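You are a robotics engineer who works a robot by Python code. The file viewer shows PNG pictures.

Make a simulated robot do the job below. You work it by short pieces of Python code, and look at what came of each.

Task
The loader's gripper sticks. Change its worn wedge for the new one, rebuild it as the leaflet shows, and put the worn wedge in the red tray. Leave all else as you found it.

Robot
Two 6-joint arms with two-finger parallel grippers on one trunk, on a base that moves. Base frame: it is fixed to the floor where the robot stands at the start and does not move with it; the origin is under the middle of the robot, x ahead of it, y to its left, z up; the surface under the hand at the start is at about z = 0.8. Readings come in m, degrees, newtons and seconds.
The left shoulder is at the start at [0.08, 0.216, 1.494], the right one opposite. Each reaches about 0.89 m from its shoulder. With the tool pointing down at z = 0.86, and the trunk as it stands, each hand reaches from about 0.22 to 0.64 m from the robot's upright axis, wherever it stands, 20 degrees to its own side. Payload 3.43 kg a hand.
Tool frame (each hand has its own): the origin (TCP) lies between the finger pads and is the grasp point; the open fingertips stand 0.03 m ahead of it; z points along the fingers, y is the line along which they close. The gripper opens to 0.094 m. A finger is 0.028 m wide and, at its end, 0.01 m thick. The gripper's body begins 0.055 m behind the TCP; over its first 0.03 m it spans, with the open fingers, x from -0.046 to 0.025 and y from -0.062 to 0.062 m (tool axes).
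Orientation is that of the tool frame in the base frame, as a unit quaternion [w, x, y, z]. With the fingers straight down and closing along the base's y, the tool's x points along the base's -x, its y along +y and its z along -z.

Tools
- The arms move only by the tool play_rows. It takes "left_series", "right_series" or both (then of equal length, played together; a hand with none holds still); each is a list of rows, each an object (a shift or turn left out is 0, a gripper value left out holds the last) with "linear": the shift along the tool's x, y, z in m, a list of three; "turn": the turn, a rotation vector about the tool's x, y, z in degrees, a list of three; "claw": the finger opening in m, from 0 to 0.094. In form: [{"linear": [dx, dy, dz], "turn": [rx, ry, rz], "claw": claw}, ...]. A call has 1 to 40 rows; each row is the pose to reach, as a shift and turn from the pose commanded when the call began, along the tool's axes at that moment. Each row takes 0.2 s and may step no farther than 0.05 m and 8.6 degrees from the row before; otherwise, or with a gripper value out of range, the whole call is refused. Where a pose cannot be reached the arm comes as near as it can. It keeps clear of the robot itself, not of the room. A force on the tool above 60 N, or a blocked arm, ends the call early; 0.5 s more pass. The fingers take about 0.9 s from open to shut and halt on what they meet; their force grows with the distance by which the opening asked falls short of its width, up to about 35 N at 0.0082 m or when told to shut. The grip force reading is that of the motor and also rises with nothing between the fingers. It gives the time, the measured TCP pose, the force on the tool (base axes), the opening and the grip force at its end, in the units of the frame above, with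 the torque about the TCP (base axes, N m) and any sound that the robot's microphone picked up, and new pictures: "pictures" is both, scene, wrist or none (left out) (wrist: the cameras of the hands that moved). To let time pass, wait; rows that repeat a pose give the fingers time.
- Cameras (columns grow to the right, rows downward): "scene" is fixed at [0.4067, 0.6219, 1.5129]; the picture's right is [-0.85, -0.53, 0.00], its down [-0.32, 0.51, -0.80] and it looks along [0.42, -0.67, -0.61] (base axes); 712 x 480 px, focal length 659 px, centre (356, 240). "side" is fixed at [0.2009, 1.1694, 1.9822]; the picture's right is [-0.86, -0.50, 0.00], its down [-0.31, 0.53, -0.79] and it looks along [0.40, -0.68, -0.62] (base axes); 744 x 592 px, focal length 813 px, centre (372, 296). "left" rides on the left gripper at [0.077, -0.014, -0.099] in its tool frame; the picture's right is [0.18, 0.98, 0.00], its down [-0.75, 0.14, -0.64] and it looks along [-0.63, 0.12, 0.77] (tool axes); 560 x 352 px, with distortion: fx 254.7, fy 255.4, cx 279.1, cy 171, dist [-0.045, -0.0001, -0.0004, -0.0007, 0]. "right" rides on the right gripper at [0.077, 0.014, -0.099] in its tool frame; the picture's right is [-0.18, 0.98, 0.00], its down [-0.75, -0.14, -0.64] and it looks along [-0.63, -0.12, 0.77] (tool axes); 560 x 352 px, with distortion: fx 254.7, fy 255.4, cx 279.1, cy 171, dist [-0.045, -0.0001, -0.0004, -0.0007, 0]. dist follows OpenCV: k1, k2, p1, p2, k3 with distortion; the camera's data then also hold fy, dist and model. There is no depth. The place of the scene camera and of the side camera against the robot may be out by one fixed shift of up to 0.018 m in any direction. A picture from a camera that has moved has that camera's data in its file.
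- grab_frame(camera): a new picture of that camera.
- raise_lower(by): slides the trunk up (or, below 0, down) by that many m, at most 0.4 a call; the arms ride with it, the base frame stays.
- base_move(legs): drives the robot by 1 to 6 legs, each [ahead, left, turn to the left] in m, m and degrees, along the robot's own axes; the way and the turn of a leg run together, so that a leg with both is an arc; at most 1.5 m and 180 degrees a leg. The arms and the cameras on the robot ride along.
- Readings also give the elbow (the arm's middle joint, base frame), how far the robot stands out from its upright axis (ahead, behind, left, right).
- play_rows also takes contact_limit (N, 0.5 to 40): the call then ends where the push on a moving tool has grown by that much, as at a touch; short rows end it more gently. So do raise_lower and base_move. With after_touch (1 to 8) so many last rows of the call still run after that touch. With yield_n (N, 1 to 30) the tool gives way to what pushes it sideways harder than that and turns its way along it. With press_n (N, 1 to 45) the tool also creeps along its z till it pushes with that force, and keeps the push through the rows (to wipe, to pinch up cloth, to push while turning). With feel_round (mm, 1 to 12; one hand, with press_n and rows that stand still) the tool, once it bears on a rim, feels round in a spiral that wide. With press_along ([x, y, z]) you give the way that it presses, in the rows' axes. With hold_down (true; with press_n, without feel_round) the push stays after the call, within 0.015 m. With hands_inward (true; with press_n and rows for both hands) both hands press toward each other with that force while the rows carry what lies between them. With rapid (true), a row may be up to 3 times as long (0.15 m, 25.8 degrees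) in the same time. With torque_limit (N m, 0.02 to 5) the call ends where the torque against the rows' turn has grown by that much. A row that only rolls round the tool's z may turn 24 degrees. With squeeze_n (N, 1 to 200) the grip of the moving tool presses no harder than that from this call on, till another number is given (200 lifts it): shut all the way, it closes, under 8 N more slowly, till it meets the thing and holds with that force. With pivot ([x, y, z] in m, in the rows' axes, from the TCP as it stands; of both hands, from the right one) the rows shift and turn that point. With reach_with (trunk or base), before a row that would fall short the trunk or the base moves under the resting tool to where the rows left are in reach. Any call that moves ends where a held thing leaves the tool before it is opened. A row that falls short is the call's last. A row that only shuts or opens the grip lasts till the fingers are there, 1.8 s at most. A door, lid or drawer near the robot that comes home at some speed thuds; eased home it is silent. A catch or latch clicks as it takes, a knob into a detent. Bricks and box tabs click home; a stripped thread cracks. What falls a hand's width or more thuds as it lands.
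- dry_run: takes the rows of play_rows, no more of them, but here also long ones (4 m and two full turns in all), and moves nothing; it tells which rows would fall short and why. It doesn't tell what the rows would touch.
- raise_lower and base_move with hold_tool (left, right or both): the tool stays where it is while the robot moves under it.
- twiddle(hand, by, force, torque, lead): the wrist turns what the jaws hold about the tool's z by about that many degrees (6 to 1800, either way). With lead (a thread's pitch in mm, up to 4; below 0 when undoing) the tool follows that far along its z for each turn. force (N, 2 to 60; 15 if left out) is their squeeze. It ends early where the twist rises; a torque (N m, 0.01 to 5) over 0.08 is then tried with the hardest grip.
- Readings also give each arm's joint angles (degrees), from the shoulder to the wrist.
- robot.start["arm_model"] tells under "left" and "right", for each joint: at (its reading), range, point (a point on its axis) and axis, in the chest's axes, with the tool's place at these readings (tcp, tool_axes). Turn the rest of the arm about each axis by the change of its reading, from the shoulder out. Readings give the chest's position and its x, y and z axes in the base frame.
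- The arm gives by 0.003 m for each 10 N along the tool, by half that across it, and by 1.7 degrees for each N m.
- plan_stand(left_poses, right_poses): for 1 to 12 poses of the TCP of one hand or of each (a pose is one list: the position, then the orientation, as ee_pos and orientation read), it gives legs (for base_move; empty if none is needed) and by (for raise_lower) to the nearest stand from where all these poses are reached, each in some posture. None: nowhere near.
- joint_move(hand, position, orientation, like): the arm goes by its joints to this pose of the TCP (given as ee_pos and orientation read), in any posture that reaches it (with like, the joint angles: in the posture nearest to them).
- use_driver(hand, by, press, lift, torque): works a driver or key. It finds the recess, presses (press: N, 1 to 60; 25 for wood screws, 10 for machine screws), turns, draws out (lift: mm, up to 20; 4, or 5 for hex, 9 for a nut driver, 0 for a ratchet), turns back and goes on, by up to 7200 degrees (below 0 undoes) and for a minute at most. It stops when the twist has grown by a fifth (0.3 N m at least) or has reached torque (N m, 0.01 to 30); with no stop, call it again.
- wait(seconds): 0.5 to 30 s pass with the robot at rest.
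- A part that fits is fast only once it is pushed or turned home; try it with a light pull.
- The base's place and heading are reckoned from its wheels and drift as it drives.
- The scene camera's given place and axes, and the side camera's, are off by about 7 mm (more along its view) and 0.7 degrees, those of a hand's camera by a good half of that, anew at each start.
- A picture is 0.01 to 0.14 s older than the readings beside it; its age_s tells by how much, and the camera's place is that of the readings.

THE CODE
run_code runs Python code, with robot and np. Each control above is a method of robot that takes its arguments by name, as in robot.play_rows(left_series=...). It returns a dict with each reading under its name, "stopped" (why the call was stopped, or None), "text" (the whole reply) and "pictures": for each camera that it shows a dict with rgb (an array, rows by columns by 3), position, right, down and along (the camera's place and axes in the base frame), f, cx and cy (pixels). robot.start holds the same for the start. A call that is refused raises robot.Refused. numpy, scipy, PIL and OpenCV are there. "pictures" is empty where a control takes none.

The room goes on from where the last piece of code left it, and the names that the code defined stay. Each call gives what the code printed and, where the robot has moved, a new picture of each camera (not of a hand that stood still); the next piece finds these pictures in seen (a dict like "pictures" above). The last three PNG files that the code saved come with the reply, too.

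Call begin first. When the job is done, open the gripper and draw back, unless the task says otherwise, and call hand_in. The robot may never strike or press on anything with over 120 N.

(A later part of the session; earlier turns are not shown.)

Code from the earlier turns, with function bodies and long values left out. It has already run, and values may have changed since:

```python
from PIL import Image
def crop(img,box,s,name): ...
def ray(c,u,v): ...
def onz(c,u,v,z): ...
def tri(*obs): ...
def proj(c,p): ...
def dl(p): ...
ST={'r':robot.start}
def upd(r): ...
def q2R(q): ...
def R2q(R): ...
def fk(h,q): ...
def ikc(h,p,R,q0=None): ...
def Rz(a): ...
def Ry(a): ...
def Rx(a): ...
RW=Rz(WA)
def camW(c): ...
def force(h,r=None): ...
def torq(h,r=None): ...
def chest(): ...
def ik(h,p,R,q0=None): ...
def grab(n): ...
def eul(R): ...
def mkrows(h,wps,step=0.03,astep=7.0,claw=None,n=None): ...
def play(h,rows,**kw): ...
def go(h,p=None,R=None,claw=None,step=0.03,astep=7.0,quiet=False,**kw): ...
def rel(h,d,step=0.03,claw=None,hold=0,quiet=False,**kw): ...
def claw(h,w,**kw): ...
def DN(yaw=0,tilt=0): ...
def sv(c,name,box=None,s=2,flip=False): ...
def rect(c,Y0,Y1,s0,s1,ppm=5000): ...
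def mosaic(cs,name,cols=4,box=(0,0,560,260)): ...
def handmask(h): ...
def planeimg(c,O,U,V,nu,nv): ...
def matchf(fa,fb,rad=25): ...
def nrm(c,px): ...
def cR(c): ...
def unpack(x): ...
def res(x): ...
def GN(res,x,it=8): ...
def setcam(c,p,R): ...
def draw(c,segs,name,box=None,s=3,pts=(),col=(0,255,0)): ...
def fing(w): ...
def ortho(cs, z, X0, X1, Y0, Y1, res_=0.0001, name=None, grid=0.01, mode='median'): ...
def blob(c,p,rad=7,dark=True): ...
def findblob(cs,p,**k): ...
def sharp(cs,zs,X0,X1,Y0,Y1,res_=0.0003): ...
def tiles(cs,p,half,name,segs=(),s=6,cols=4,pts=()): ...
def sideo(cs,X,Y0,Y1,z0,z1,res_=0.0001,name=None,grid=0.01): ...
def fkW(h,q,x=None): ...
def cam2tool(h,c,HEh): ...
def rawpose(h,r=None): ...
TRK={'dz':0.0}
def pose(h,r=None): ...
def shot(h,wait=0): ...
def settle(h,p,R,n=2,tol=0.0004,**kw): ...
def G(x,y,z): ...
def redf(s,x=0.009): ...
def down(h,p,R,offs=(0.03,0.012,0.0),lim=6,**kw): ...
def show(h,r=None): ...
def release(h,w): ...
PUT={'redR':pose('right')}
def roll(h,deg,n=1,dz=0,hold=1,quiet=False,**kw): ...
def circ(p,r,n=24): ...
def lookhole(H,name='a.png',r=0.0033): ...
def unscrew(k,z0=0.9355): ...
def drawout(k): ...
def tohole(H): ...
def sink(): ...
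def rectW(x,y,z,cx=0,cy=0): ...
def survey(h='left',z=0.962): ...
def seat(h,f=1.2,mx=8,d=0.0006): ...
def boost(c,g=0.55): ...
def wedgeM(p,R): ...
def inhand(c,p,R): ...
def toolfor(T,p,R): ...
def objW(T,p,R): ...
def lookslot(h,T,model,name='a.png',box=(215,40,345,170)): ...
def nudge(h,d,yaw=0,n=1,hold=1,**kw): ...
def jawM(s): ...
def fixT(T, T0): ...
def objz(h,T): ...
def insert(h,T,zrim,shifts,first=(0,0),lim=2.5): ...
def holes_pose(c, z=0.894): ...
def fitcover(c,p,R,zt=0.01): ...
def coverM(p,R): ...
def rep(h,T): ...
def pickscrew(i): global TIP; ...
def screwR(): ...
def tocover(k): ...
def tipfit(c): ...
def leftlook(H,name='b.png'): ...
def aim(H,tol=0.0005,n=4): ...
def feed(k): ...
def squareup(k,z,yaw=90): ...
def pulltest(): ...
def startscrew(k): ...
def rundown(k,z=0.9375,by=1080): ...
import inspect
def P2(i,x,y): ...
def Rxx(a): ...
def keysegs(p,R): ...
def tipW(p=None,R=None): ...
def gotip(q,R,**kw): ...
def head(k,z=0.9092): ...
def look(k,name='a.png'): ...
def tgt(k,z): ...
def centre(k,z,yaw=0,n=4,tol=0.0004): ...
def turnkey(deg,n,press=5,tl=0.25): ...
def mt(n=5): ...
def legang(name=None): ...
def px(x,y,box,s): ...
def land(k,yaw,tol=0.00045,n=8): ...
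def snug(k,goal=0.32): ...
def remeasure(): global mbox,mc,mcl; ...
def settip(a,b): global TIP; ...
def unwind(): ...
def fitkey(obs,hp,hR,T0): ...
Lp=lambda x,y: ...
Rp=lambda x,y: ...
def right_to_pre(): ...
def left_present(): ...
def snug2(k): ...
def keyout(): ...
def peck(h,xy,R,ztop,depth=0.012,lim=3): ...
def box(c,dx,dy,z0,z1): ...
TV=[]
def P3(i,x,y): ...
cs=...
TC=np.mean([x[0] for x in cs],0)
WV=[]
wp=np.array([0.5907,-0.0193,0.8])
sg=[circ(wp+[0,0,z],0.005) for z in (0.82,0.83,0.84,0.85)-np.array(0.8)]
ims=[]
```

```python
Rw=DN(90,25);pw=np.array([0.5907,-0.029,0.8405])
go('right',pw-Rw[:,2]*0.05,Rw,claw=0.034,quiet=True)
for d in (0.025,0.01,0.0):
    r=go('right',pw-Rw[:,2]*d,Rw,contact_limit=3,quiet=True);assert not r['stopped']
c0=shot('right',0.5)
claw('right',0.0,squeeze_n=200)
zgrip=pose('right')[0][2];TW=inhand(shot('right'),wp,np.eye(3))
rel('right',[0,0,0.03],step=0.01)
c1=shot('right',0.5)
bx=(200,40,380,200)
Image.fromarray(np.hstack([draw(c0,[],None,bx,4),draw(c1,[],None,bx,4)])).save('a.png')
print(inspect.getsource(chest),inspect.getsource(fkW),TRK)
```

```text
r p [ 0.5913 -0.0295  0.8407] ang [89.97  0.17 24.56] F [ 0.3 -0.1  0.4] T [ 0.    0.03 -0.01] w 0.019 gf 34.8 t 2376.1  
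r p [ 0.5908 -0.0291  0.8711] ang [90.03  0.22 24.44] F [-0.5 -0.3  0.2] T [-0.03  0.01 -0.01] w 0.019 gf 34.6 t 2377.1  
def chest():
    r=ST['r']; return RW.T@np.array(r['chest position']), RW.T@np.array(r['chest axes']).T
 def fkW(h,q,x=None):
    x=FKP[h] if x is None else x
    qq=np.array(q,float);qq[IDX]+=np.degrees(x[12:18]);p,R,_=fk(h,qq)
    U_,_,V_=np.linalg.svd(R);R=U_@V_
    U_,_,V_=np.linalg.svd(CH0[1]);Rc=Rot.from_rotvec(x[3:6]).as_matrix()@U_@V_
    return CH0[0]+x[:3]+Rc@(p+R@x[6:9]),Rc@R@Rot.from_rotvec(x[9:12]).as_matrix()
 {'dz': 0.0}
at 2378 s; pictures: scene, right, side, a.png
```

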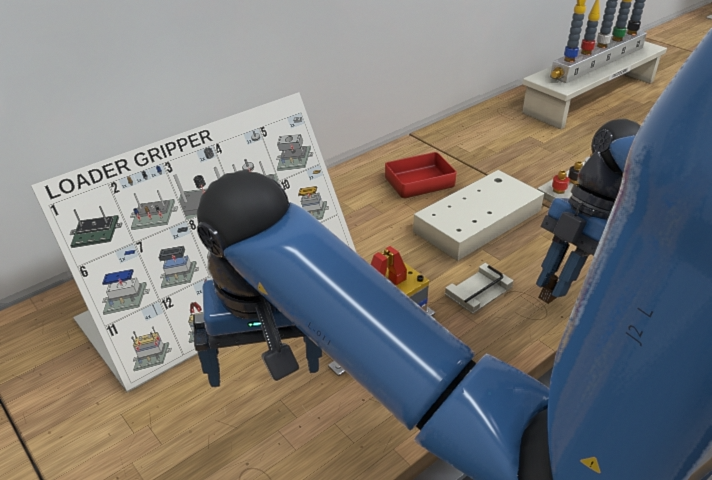

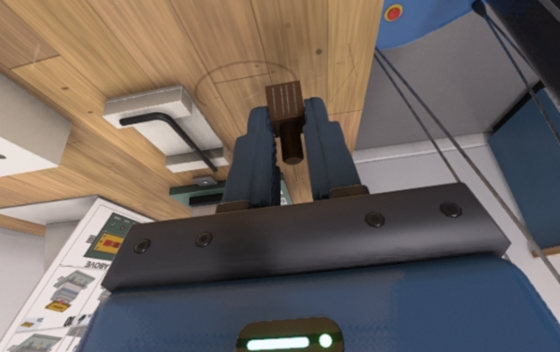

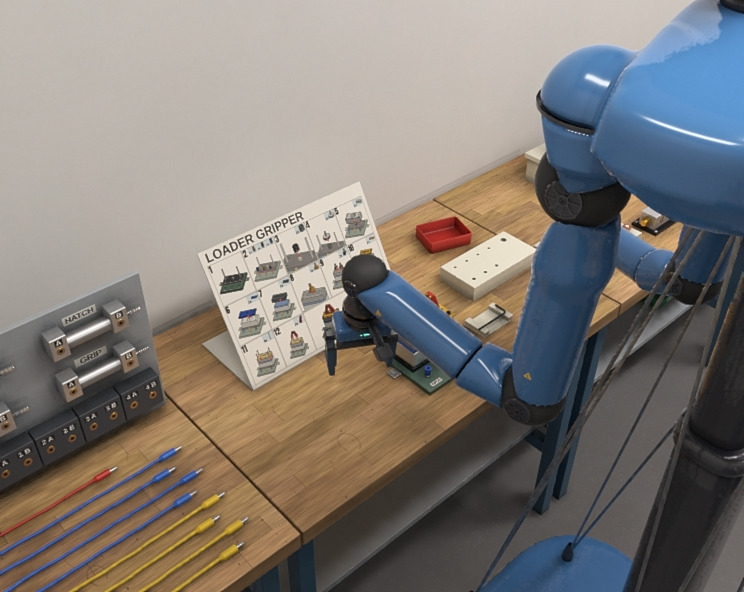

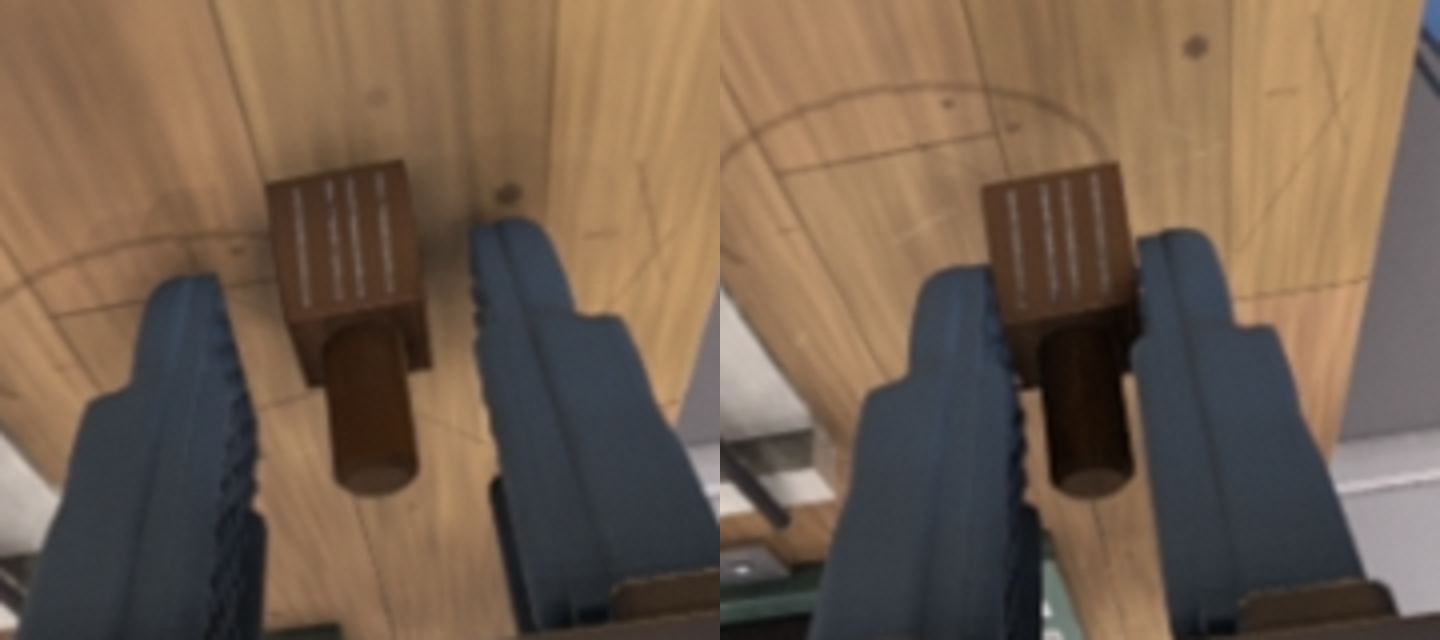

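```python
Rt=DN(-15,25)
Rwd=Rz(-105)
pt,Rt=toolfor(TW,[0.982,-0.134,0.803],Rwd);print(pt,eul(Rt))
for dz in (0.18,0.2,0.22,0.25): print(dz,ik('right',pt+[0,0,dz],Rt),ik('right',pt+[0,0,dz+0.08],Rt)[1])
for p in ([0.80,-0.10,1.0],[0.85,-0.11,1.1],[0.88,-0.115,1.17]): print(p,ik('right',p,Rt))
for p,R in (([0.66,0.56,1.22],DN(10,45)),([0.62,0.56,1.22],DN(10,55))): print(p,ik('left',p,R))
print(RW.T@np.array(ST['r']['left_elbow']),RW.T@np.array(ST['r']['right_elbow']))
```

```text
[ 0.9721 -0.1318  0.8435] [-15.01  23.66  -6.35]
0.18 (array([  8.732 ,  48.673 ,   0.    ,  34.91  ,  -3.2315, -59.1779,   7.3321]), 1.0943915390904679e-08) 8.695778660123455e-14
0.2 (array([  8.732 ,  47.3303,   0.    ,  41.1575,  -3.0859, -64.0753,   7.0256]), 1.1360784936674739e-10) 3.689785395358227e-14
0.22 (array([  8.732 ,  46.687 ,   0.    ,  45.9937,  -2.9882, -68.2622,   6.7833]), 4.943314304646806e-12) 1.6330952314854437e-14
0.25 (array([  8.7321,  46.5199,   0.    ,  51.6913,  -2.8911, -73.7855,   6.4841]), 1.992168086472373e-13) 1.5309084528759455e-14
[0.8, -0.1, 1.0] (array([  8.0259,  12.6975,   0.    ,  90.7893,  -3.125 , -79.0902,   6.9124]), 1.47907184913061e-13)
[0.85, -0.11, 1.1] (array([  8.3716,  24.3339,   0.    ,  91.9862,  -2.9279, -91.8888,   5.91  ]), 5.322261014079872e-12)
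[0.88, -0.115, 1.17] (array([  8.436 ,  33.2701,   0.    ,  90.4234,  -2.9382, -99.2496,   5.4759]), 5.236520215323744e-10)
[0.66, 0.56, 1.22] (array([ 27.7909,   0.4073,   0.    , 143.1018,  12.6459, -99.6782, -10.6185]), 4.4032745346397323e-11)
[0.62, 0.56, 1.22] (array([ 36.1436, -11.8823,   0.    , 147.    ,  22.4357, -83.6119, -18.3592]), 0.01103282754728168)
[0.3028 0.4165 1.1304] [ 0.2927 -0.0177  1.1301]
at 2378 s; pictures: none, as the robot has not moved
```

```python
go('right',[0.62,-0.03,0.93],DN(90,24.5),quiet=True)
go('right',[0.70,-0.06,0.97],DN(35,24.5),quiet=True)
go('right',[0.80,-0.10,1.0],Rt,quiet=True)
go('right',[0.88,-0.115,1.17],Rt)
go('left',[0.66,0.54,1.08],DN(0,30),quiet=True)
go('left',[0.68,0.56,1.21],DN(10,45))
print(RW.T@np.array(ST['r']['left_elbow']),RW.T@np.array(ST['r']['right_elbow']))
z0=ST['r']['chest position'][2]
assert pose('left')[0][2]>1.19 and pose('right')[0][2]>1.15
r=upd(robot.raise_lower(by=-0.2));TRK['dz']=r['chest position'][2]-z0;print(TRK,r['stopped'])
show('left');show('right')
go('right',pt+[0,0,0.075],Rt)
c=shot('right',0.5)
rim=[x[0] for x in cs];rim=[np.array([q[0],q[1],0.836]) for q in rim+rim[:1]]
draw(c,[rim],'a.png',(130,0,450,220),4,pts=[[0.982,-0.134,0.803]])
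```

```text
r p [ 0.8807 -0.1161  1.1698] ang [-15.14  23.46  -6.47] F [ 0.3  0.5 -1. ] T [-0.   -0.02  0.02] w 0.019 gf 35.5 t 2384.7  
l p [0.6811 0.5605 1.2104] ang [10.04 44.02  7.23] F [ 0.3 -0.2 -0.8] T [-0.01  0.02  0.01] w 0.094 gf 0.0 t 2387.9  
[0.3332 0.4349 1.1324] [ 0.5147 -0.0515  1.2111]
{'dz': -0.19989999999999997} None
l p [0.6796 0.5602 1.0098] ang [10.03 43.98  7.19] F [0.1 0.1 0.1] T [0.01 0.01 0.01] w 0.094 gf 0.1 t 2390.9  
r p [ 0.8811 -0.1162  0.9699] ang [-15.1   23.57  -6.43] F [-0.3  1.  -1. ] T [0.   0.   0.03] w 0.019 gf 35.0 t 2390.9  
r p [ 0.9712 -0.1319  0.917 ] ang [-15.09  23.52  -6.4 ] F [-0.3  0.3 -1.3] T [-0.01 -0.    0.02] w 0.019 gf 35.4 t 2392.2
at 2393 s; pictures: scene, right, left, side, a.png
```

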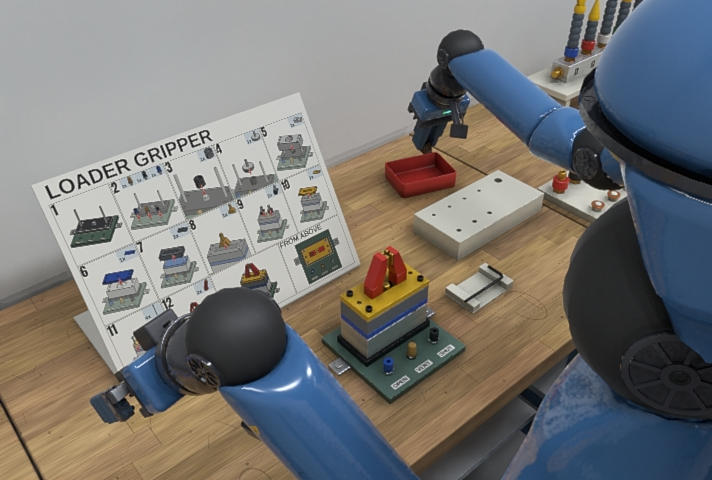

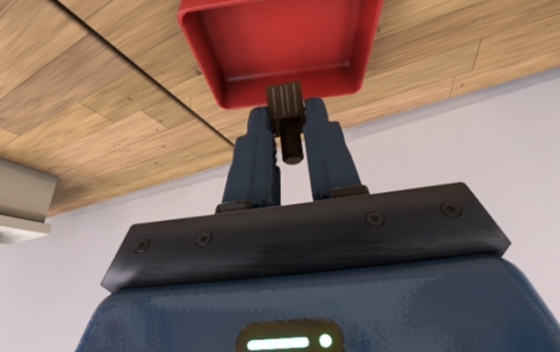

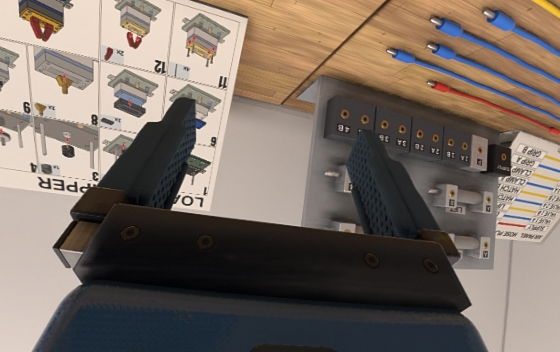

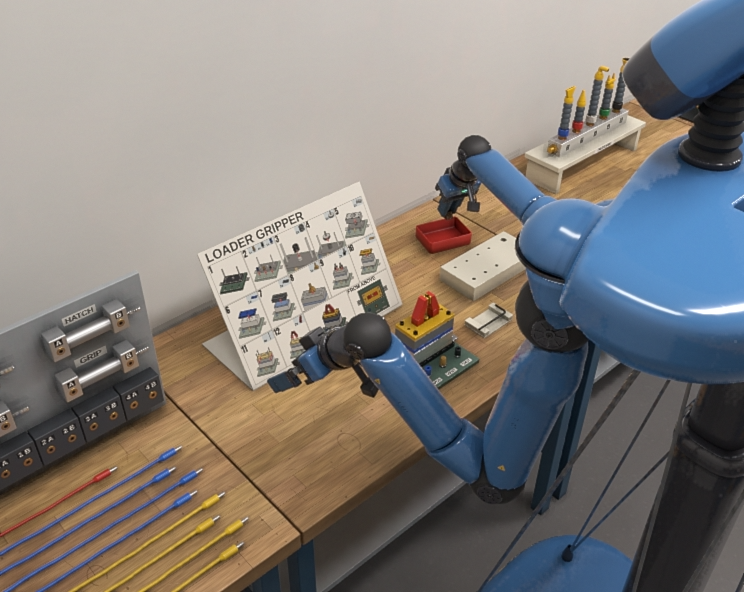

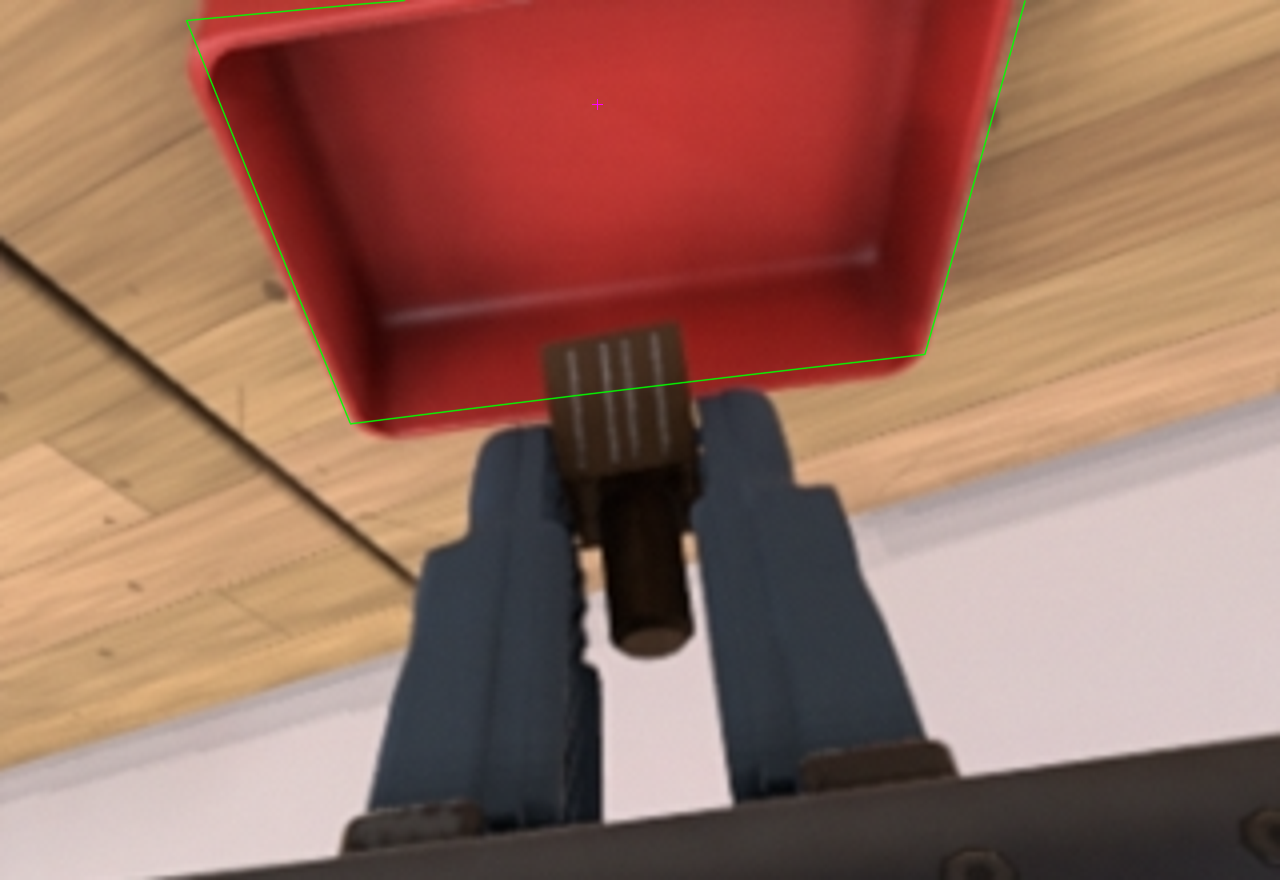

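```python
pt=pt+[0.004,-0.001,0]
for o in (0.04,0.02,0.007):
    r=go('right',pt+[0,0,o],Rt,contact_limit=3,quiet=True)
    if r['stopped']: break
else:
    r=rel('right',[0,0,-0.012],step=0.001,hold=2,contact_limit=2)
print(objW(TW,*pose('right'))[0])
```

```text
r p [ 0.9767 -0.1338  0.8447] ang [-15.18  23.56  -6.06] F [-0.   0.1 -0.1] T [-0.01  0.02  0.  ] w 0.019 gf 35.0 t 2399.3 TOUCH in row 10  
[ 0.9866 -0.1358  0.8042]
at 2399 s; pictures: scene, right, side
```

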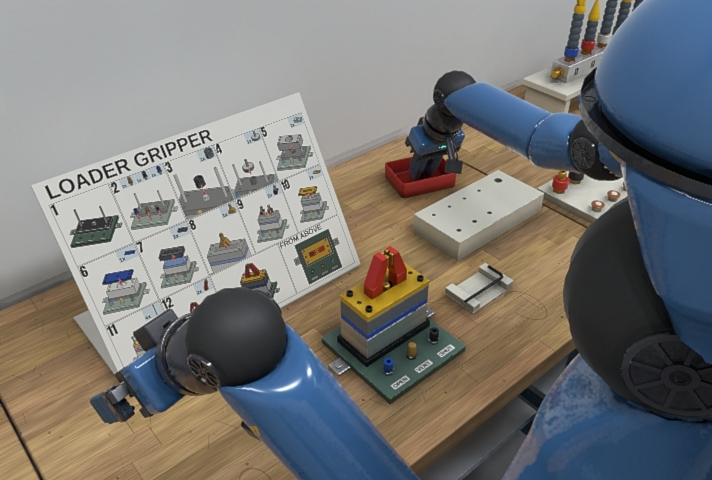

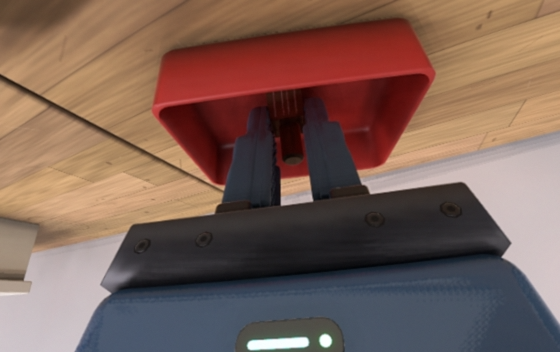

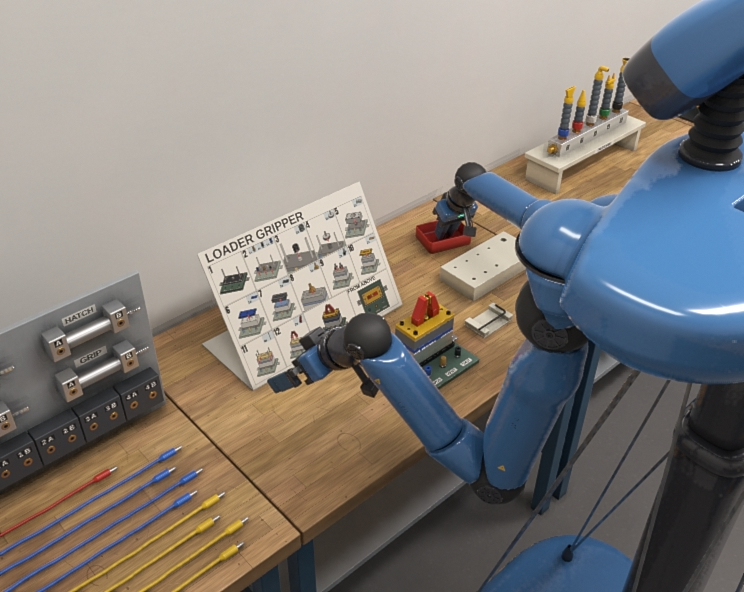

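```python
release('right',0.036)
r=rel('right',[-0.008,0.002,0.07],step=0.012,contact_limit=4)
go('right',[0.945,-0.125,0.93],DN(-15,15),claw=0.094,quiet=True)
c=shot('right',0.5)
draw(c,[],'a.png',(130,0,450,220),4)
```

```text
r p [ 0.9768 -0.1322  0.8445] ang [-15.12  23.57  -6.04] F [0.2 0.3 0. ] T [-0.03 -0.02  0.03] w 0.0366 gf 0.1 t 2400.8  
r p [ 0.9677 -0.131   0.9138] ang [-15.14  23.55  -6.06] F [-0.  -0.2 -0.4] T [-0.01  0.02  0.  ] w 0.0366 gf 0.1 t 2404.0
at 2406 s; pictures: scene, right, side, a.png
```

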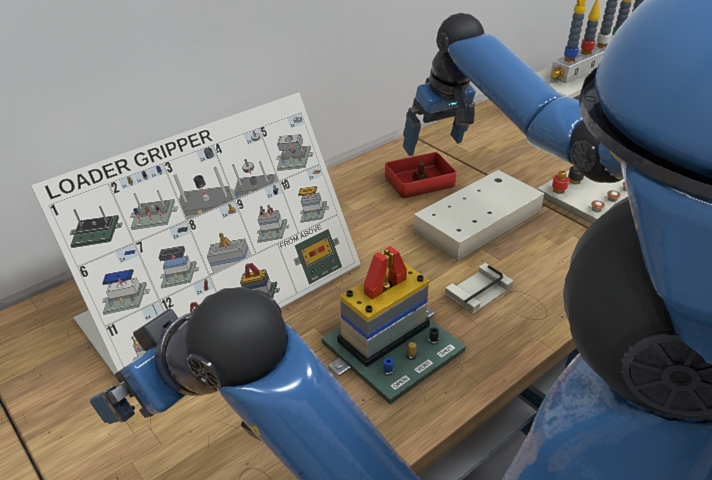

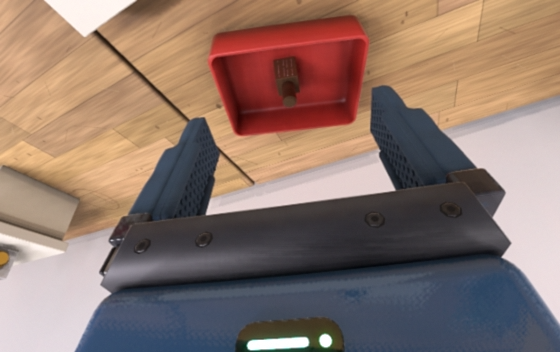

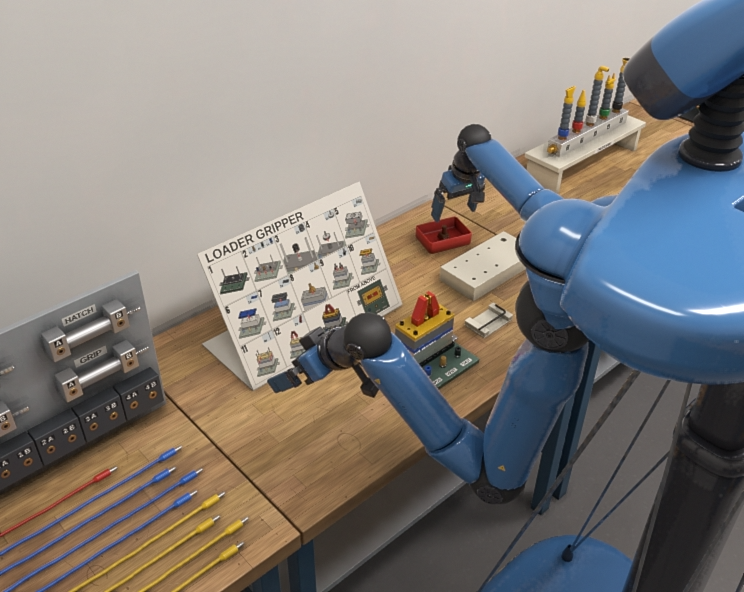

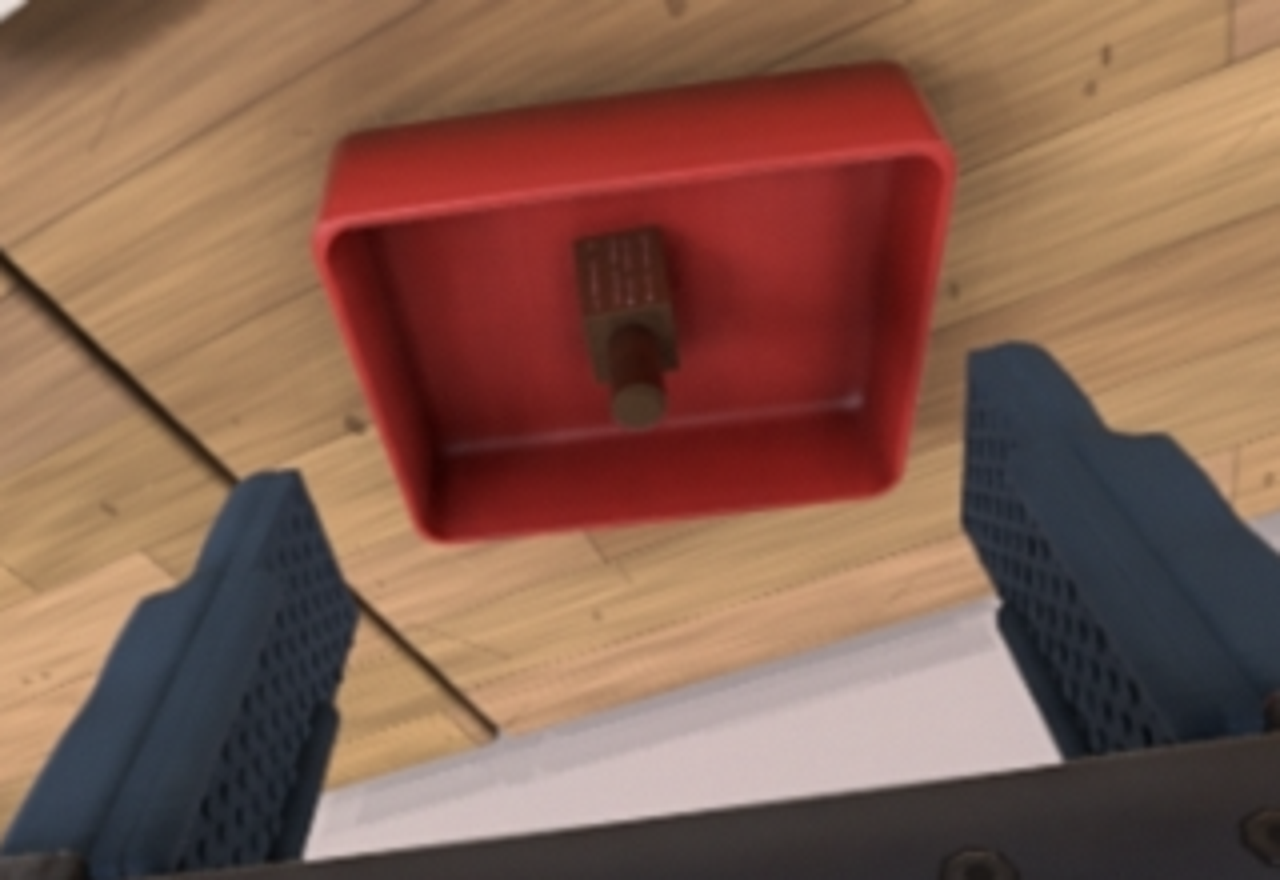

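```python
go('right',[0.86,-0.11,0.96],DN(-10,20),quiet=True)
z0=ST['r']['chest position'][2]
r=upd(robot.raise_lower(by=0.2));TRK['dz']+=r['chest position'][2]-z0;print(TRK,r['stopped'])
go('right',[0.72,-0.08,1.08],DN(0,20),quiet=True)
go('right',[0.58,-0.06,1.03],DN(0,15))
go('left',[0.66,0.56,1.08],DN(10,25),quiet=True)
go('left',[0.54,0.62,1.02],DN(20,15))
upd(robot.wait(seconds=2))
s1=robot.grab_frame(camera='scene')['pictures']['scene']['rgb'];s2=robot.grab_frame(camera='side')['pictures']['side']['rgb']
a=robot.start['pictures']['scene']['rgb'];b=robot.start['pictures']['side']['rgb']
Image.fromarray(np.hstack([a,s1])).save('a.png');Image.fromarray(np.hstack([b,s2])).save('b.png')
bx=(300,130,620,420)
Image.fromarray(np.hstack([np.array(Image.fromarray(x).crop(bx).resize((800,725),Image.BICUBIC)) for x in (a,s1)])).save('c.png')
```

```text
{'dz': 0.0004999999999999449} None
r p [ 0.581  -0.0598  1.0305] ang [ 0.01 14.79 -0.12] F [ 0.2 -0.3 -0.4] T [ 0.02 -0.03 -0.01] w 0.0933 gf 0.1 t 2413.7  
l p [0.5402 0.6187 1.0202] ang [20.22 14.21  5.21] F [ 0.3  0.3 -0.2] T [ 0.01  0.03 -0.01] w 0.094 gf 0.1 t 2416.7
at 2419 s; pictures: scene, right, left, side, a.png, b.png, c.png
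```

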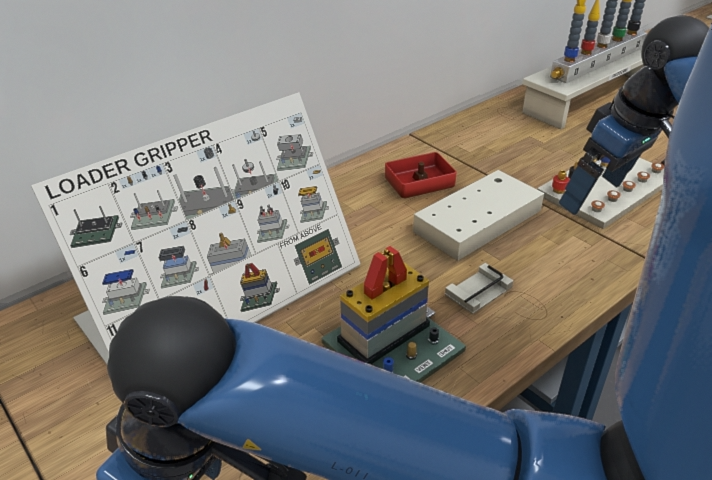

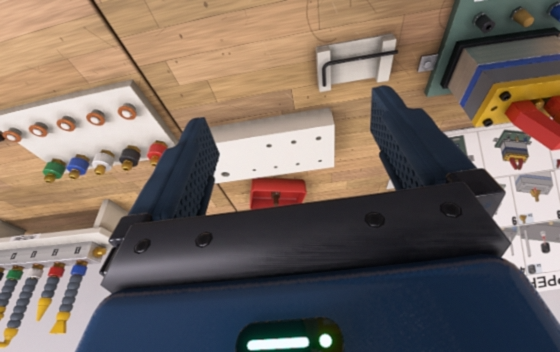

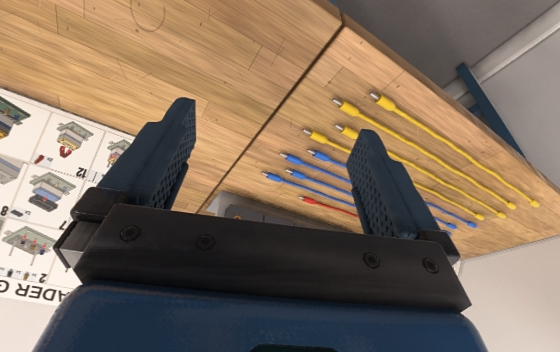

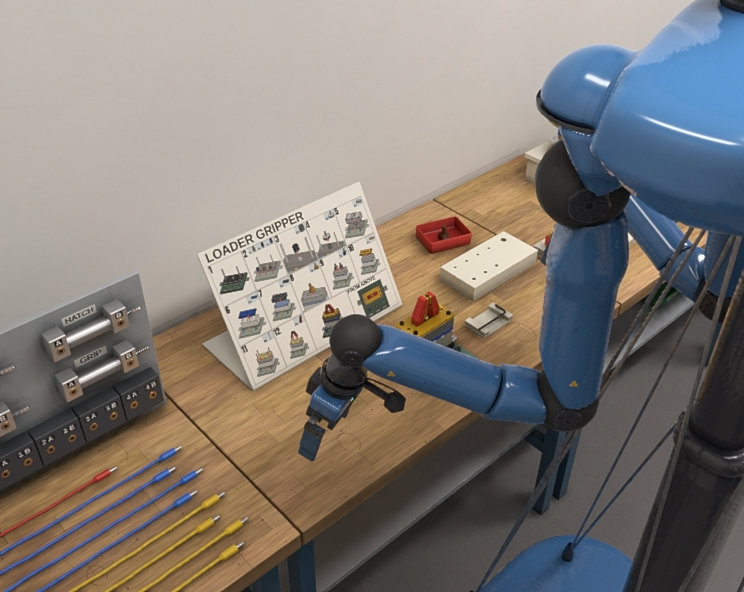

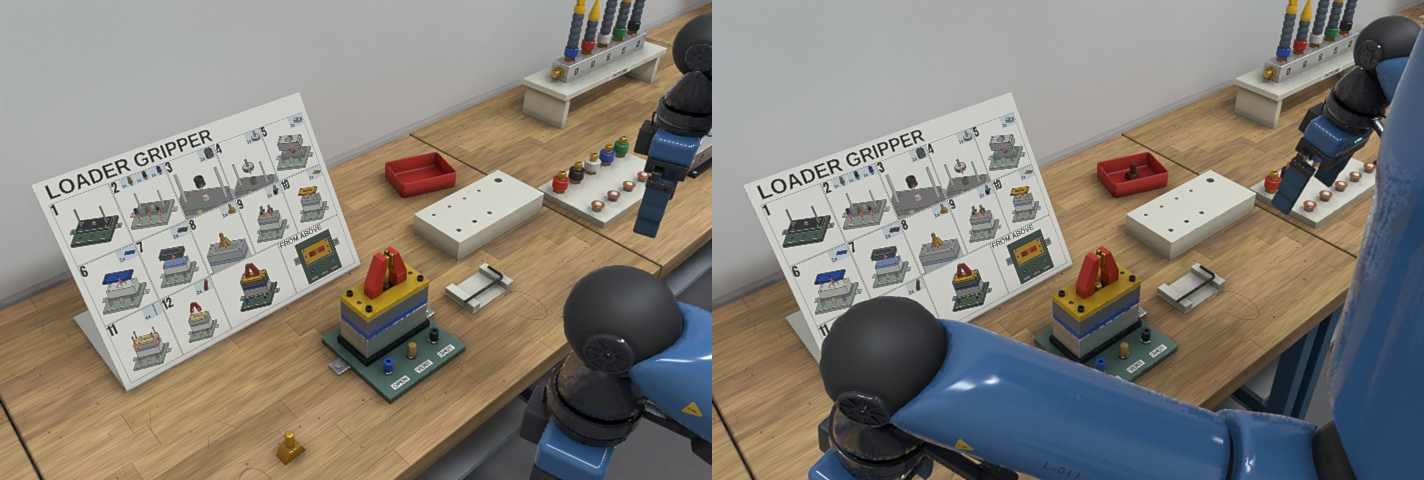

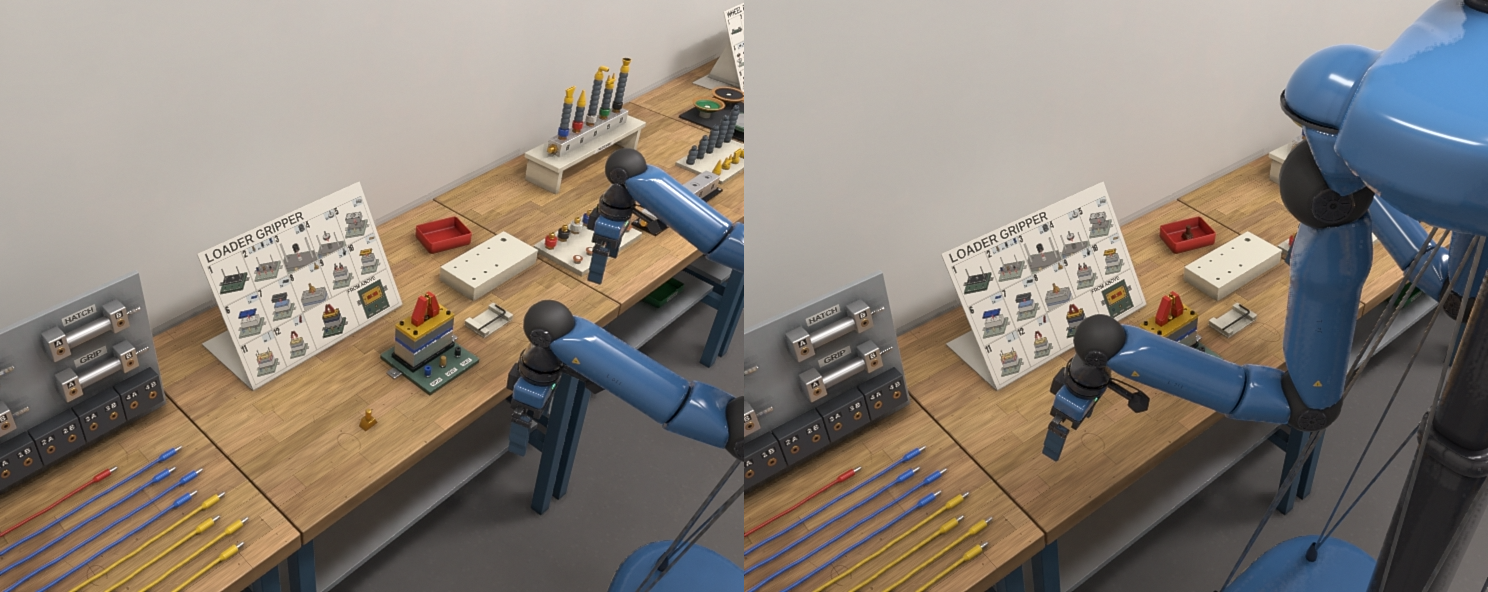

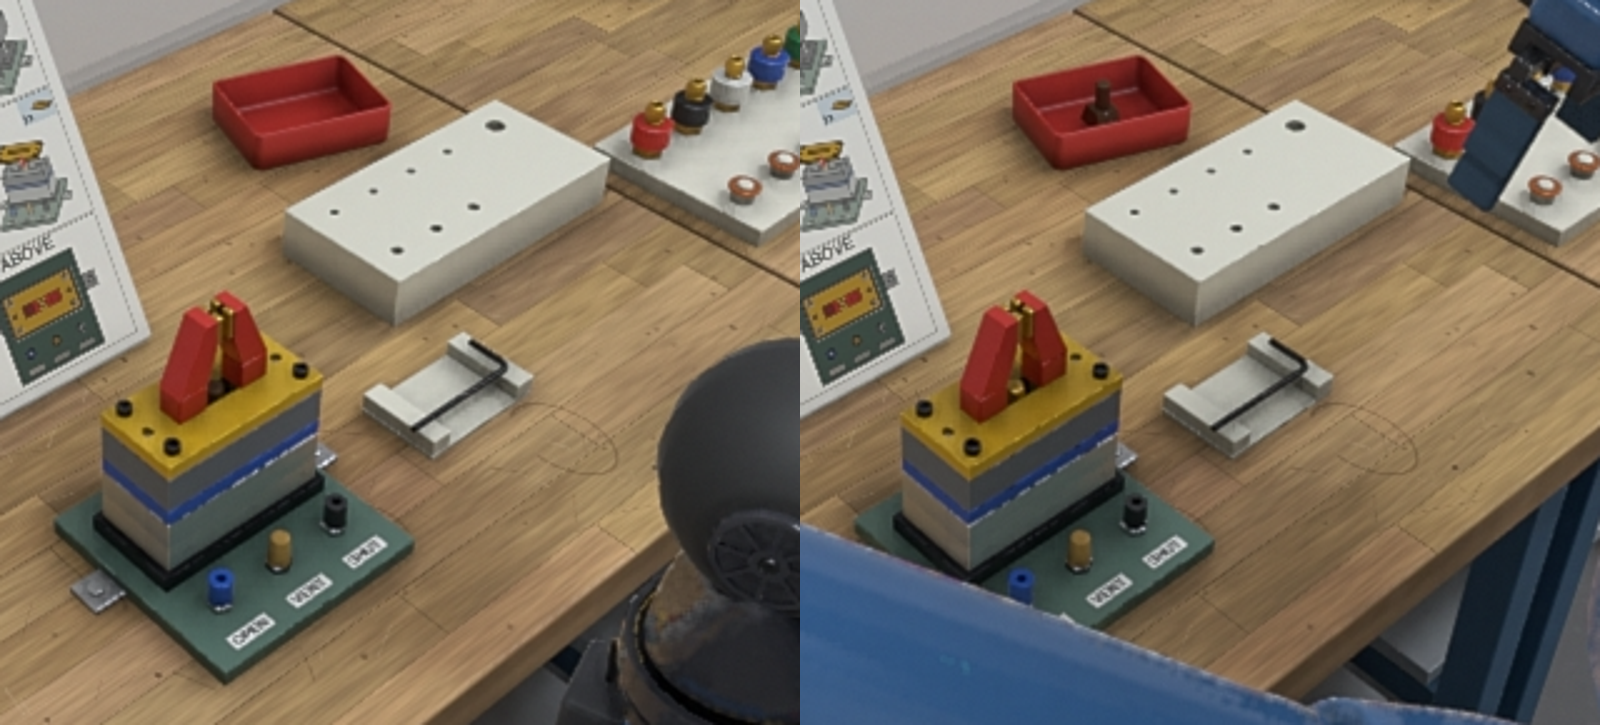

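Request:
hand_in()

```text
Handed in.
```

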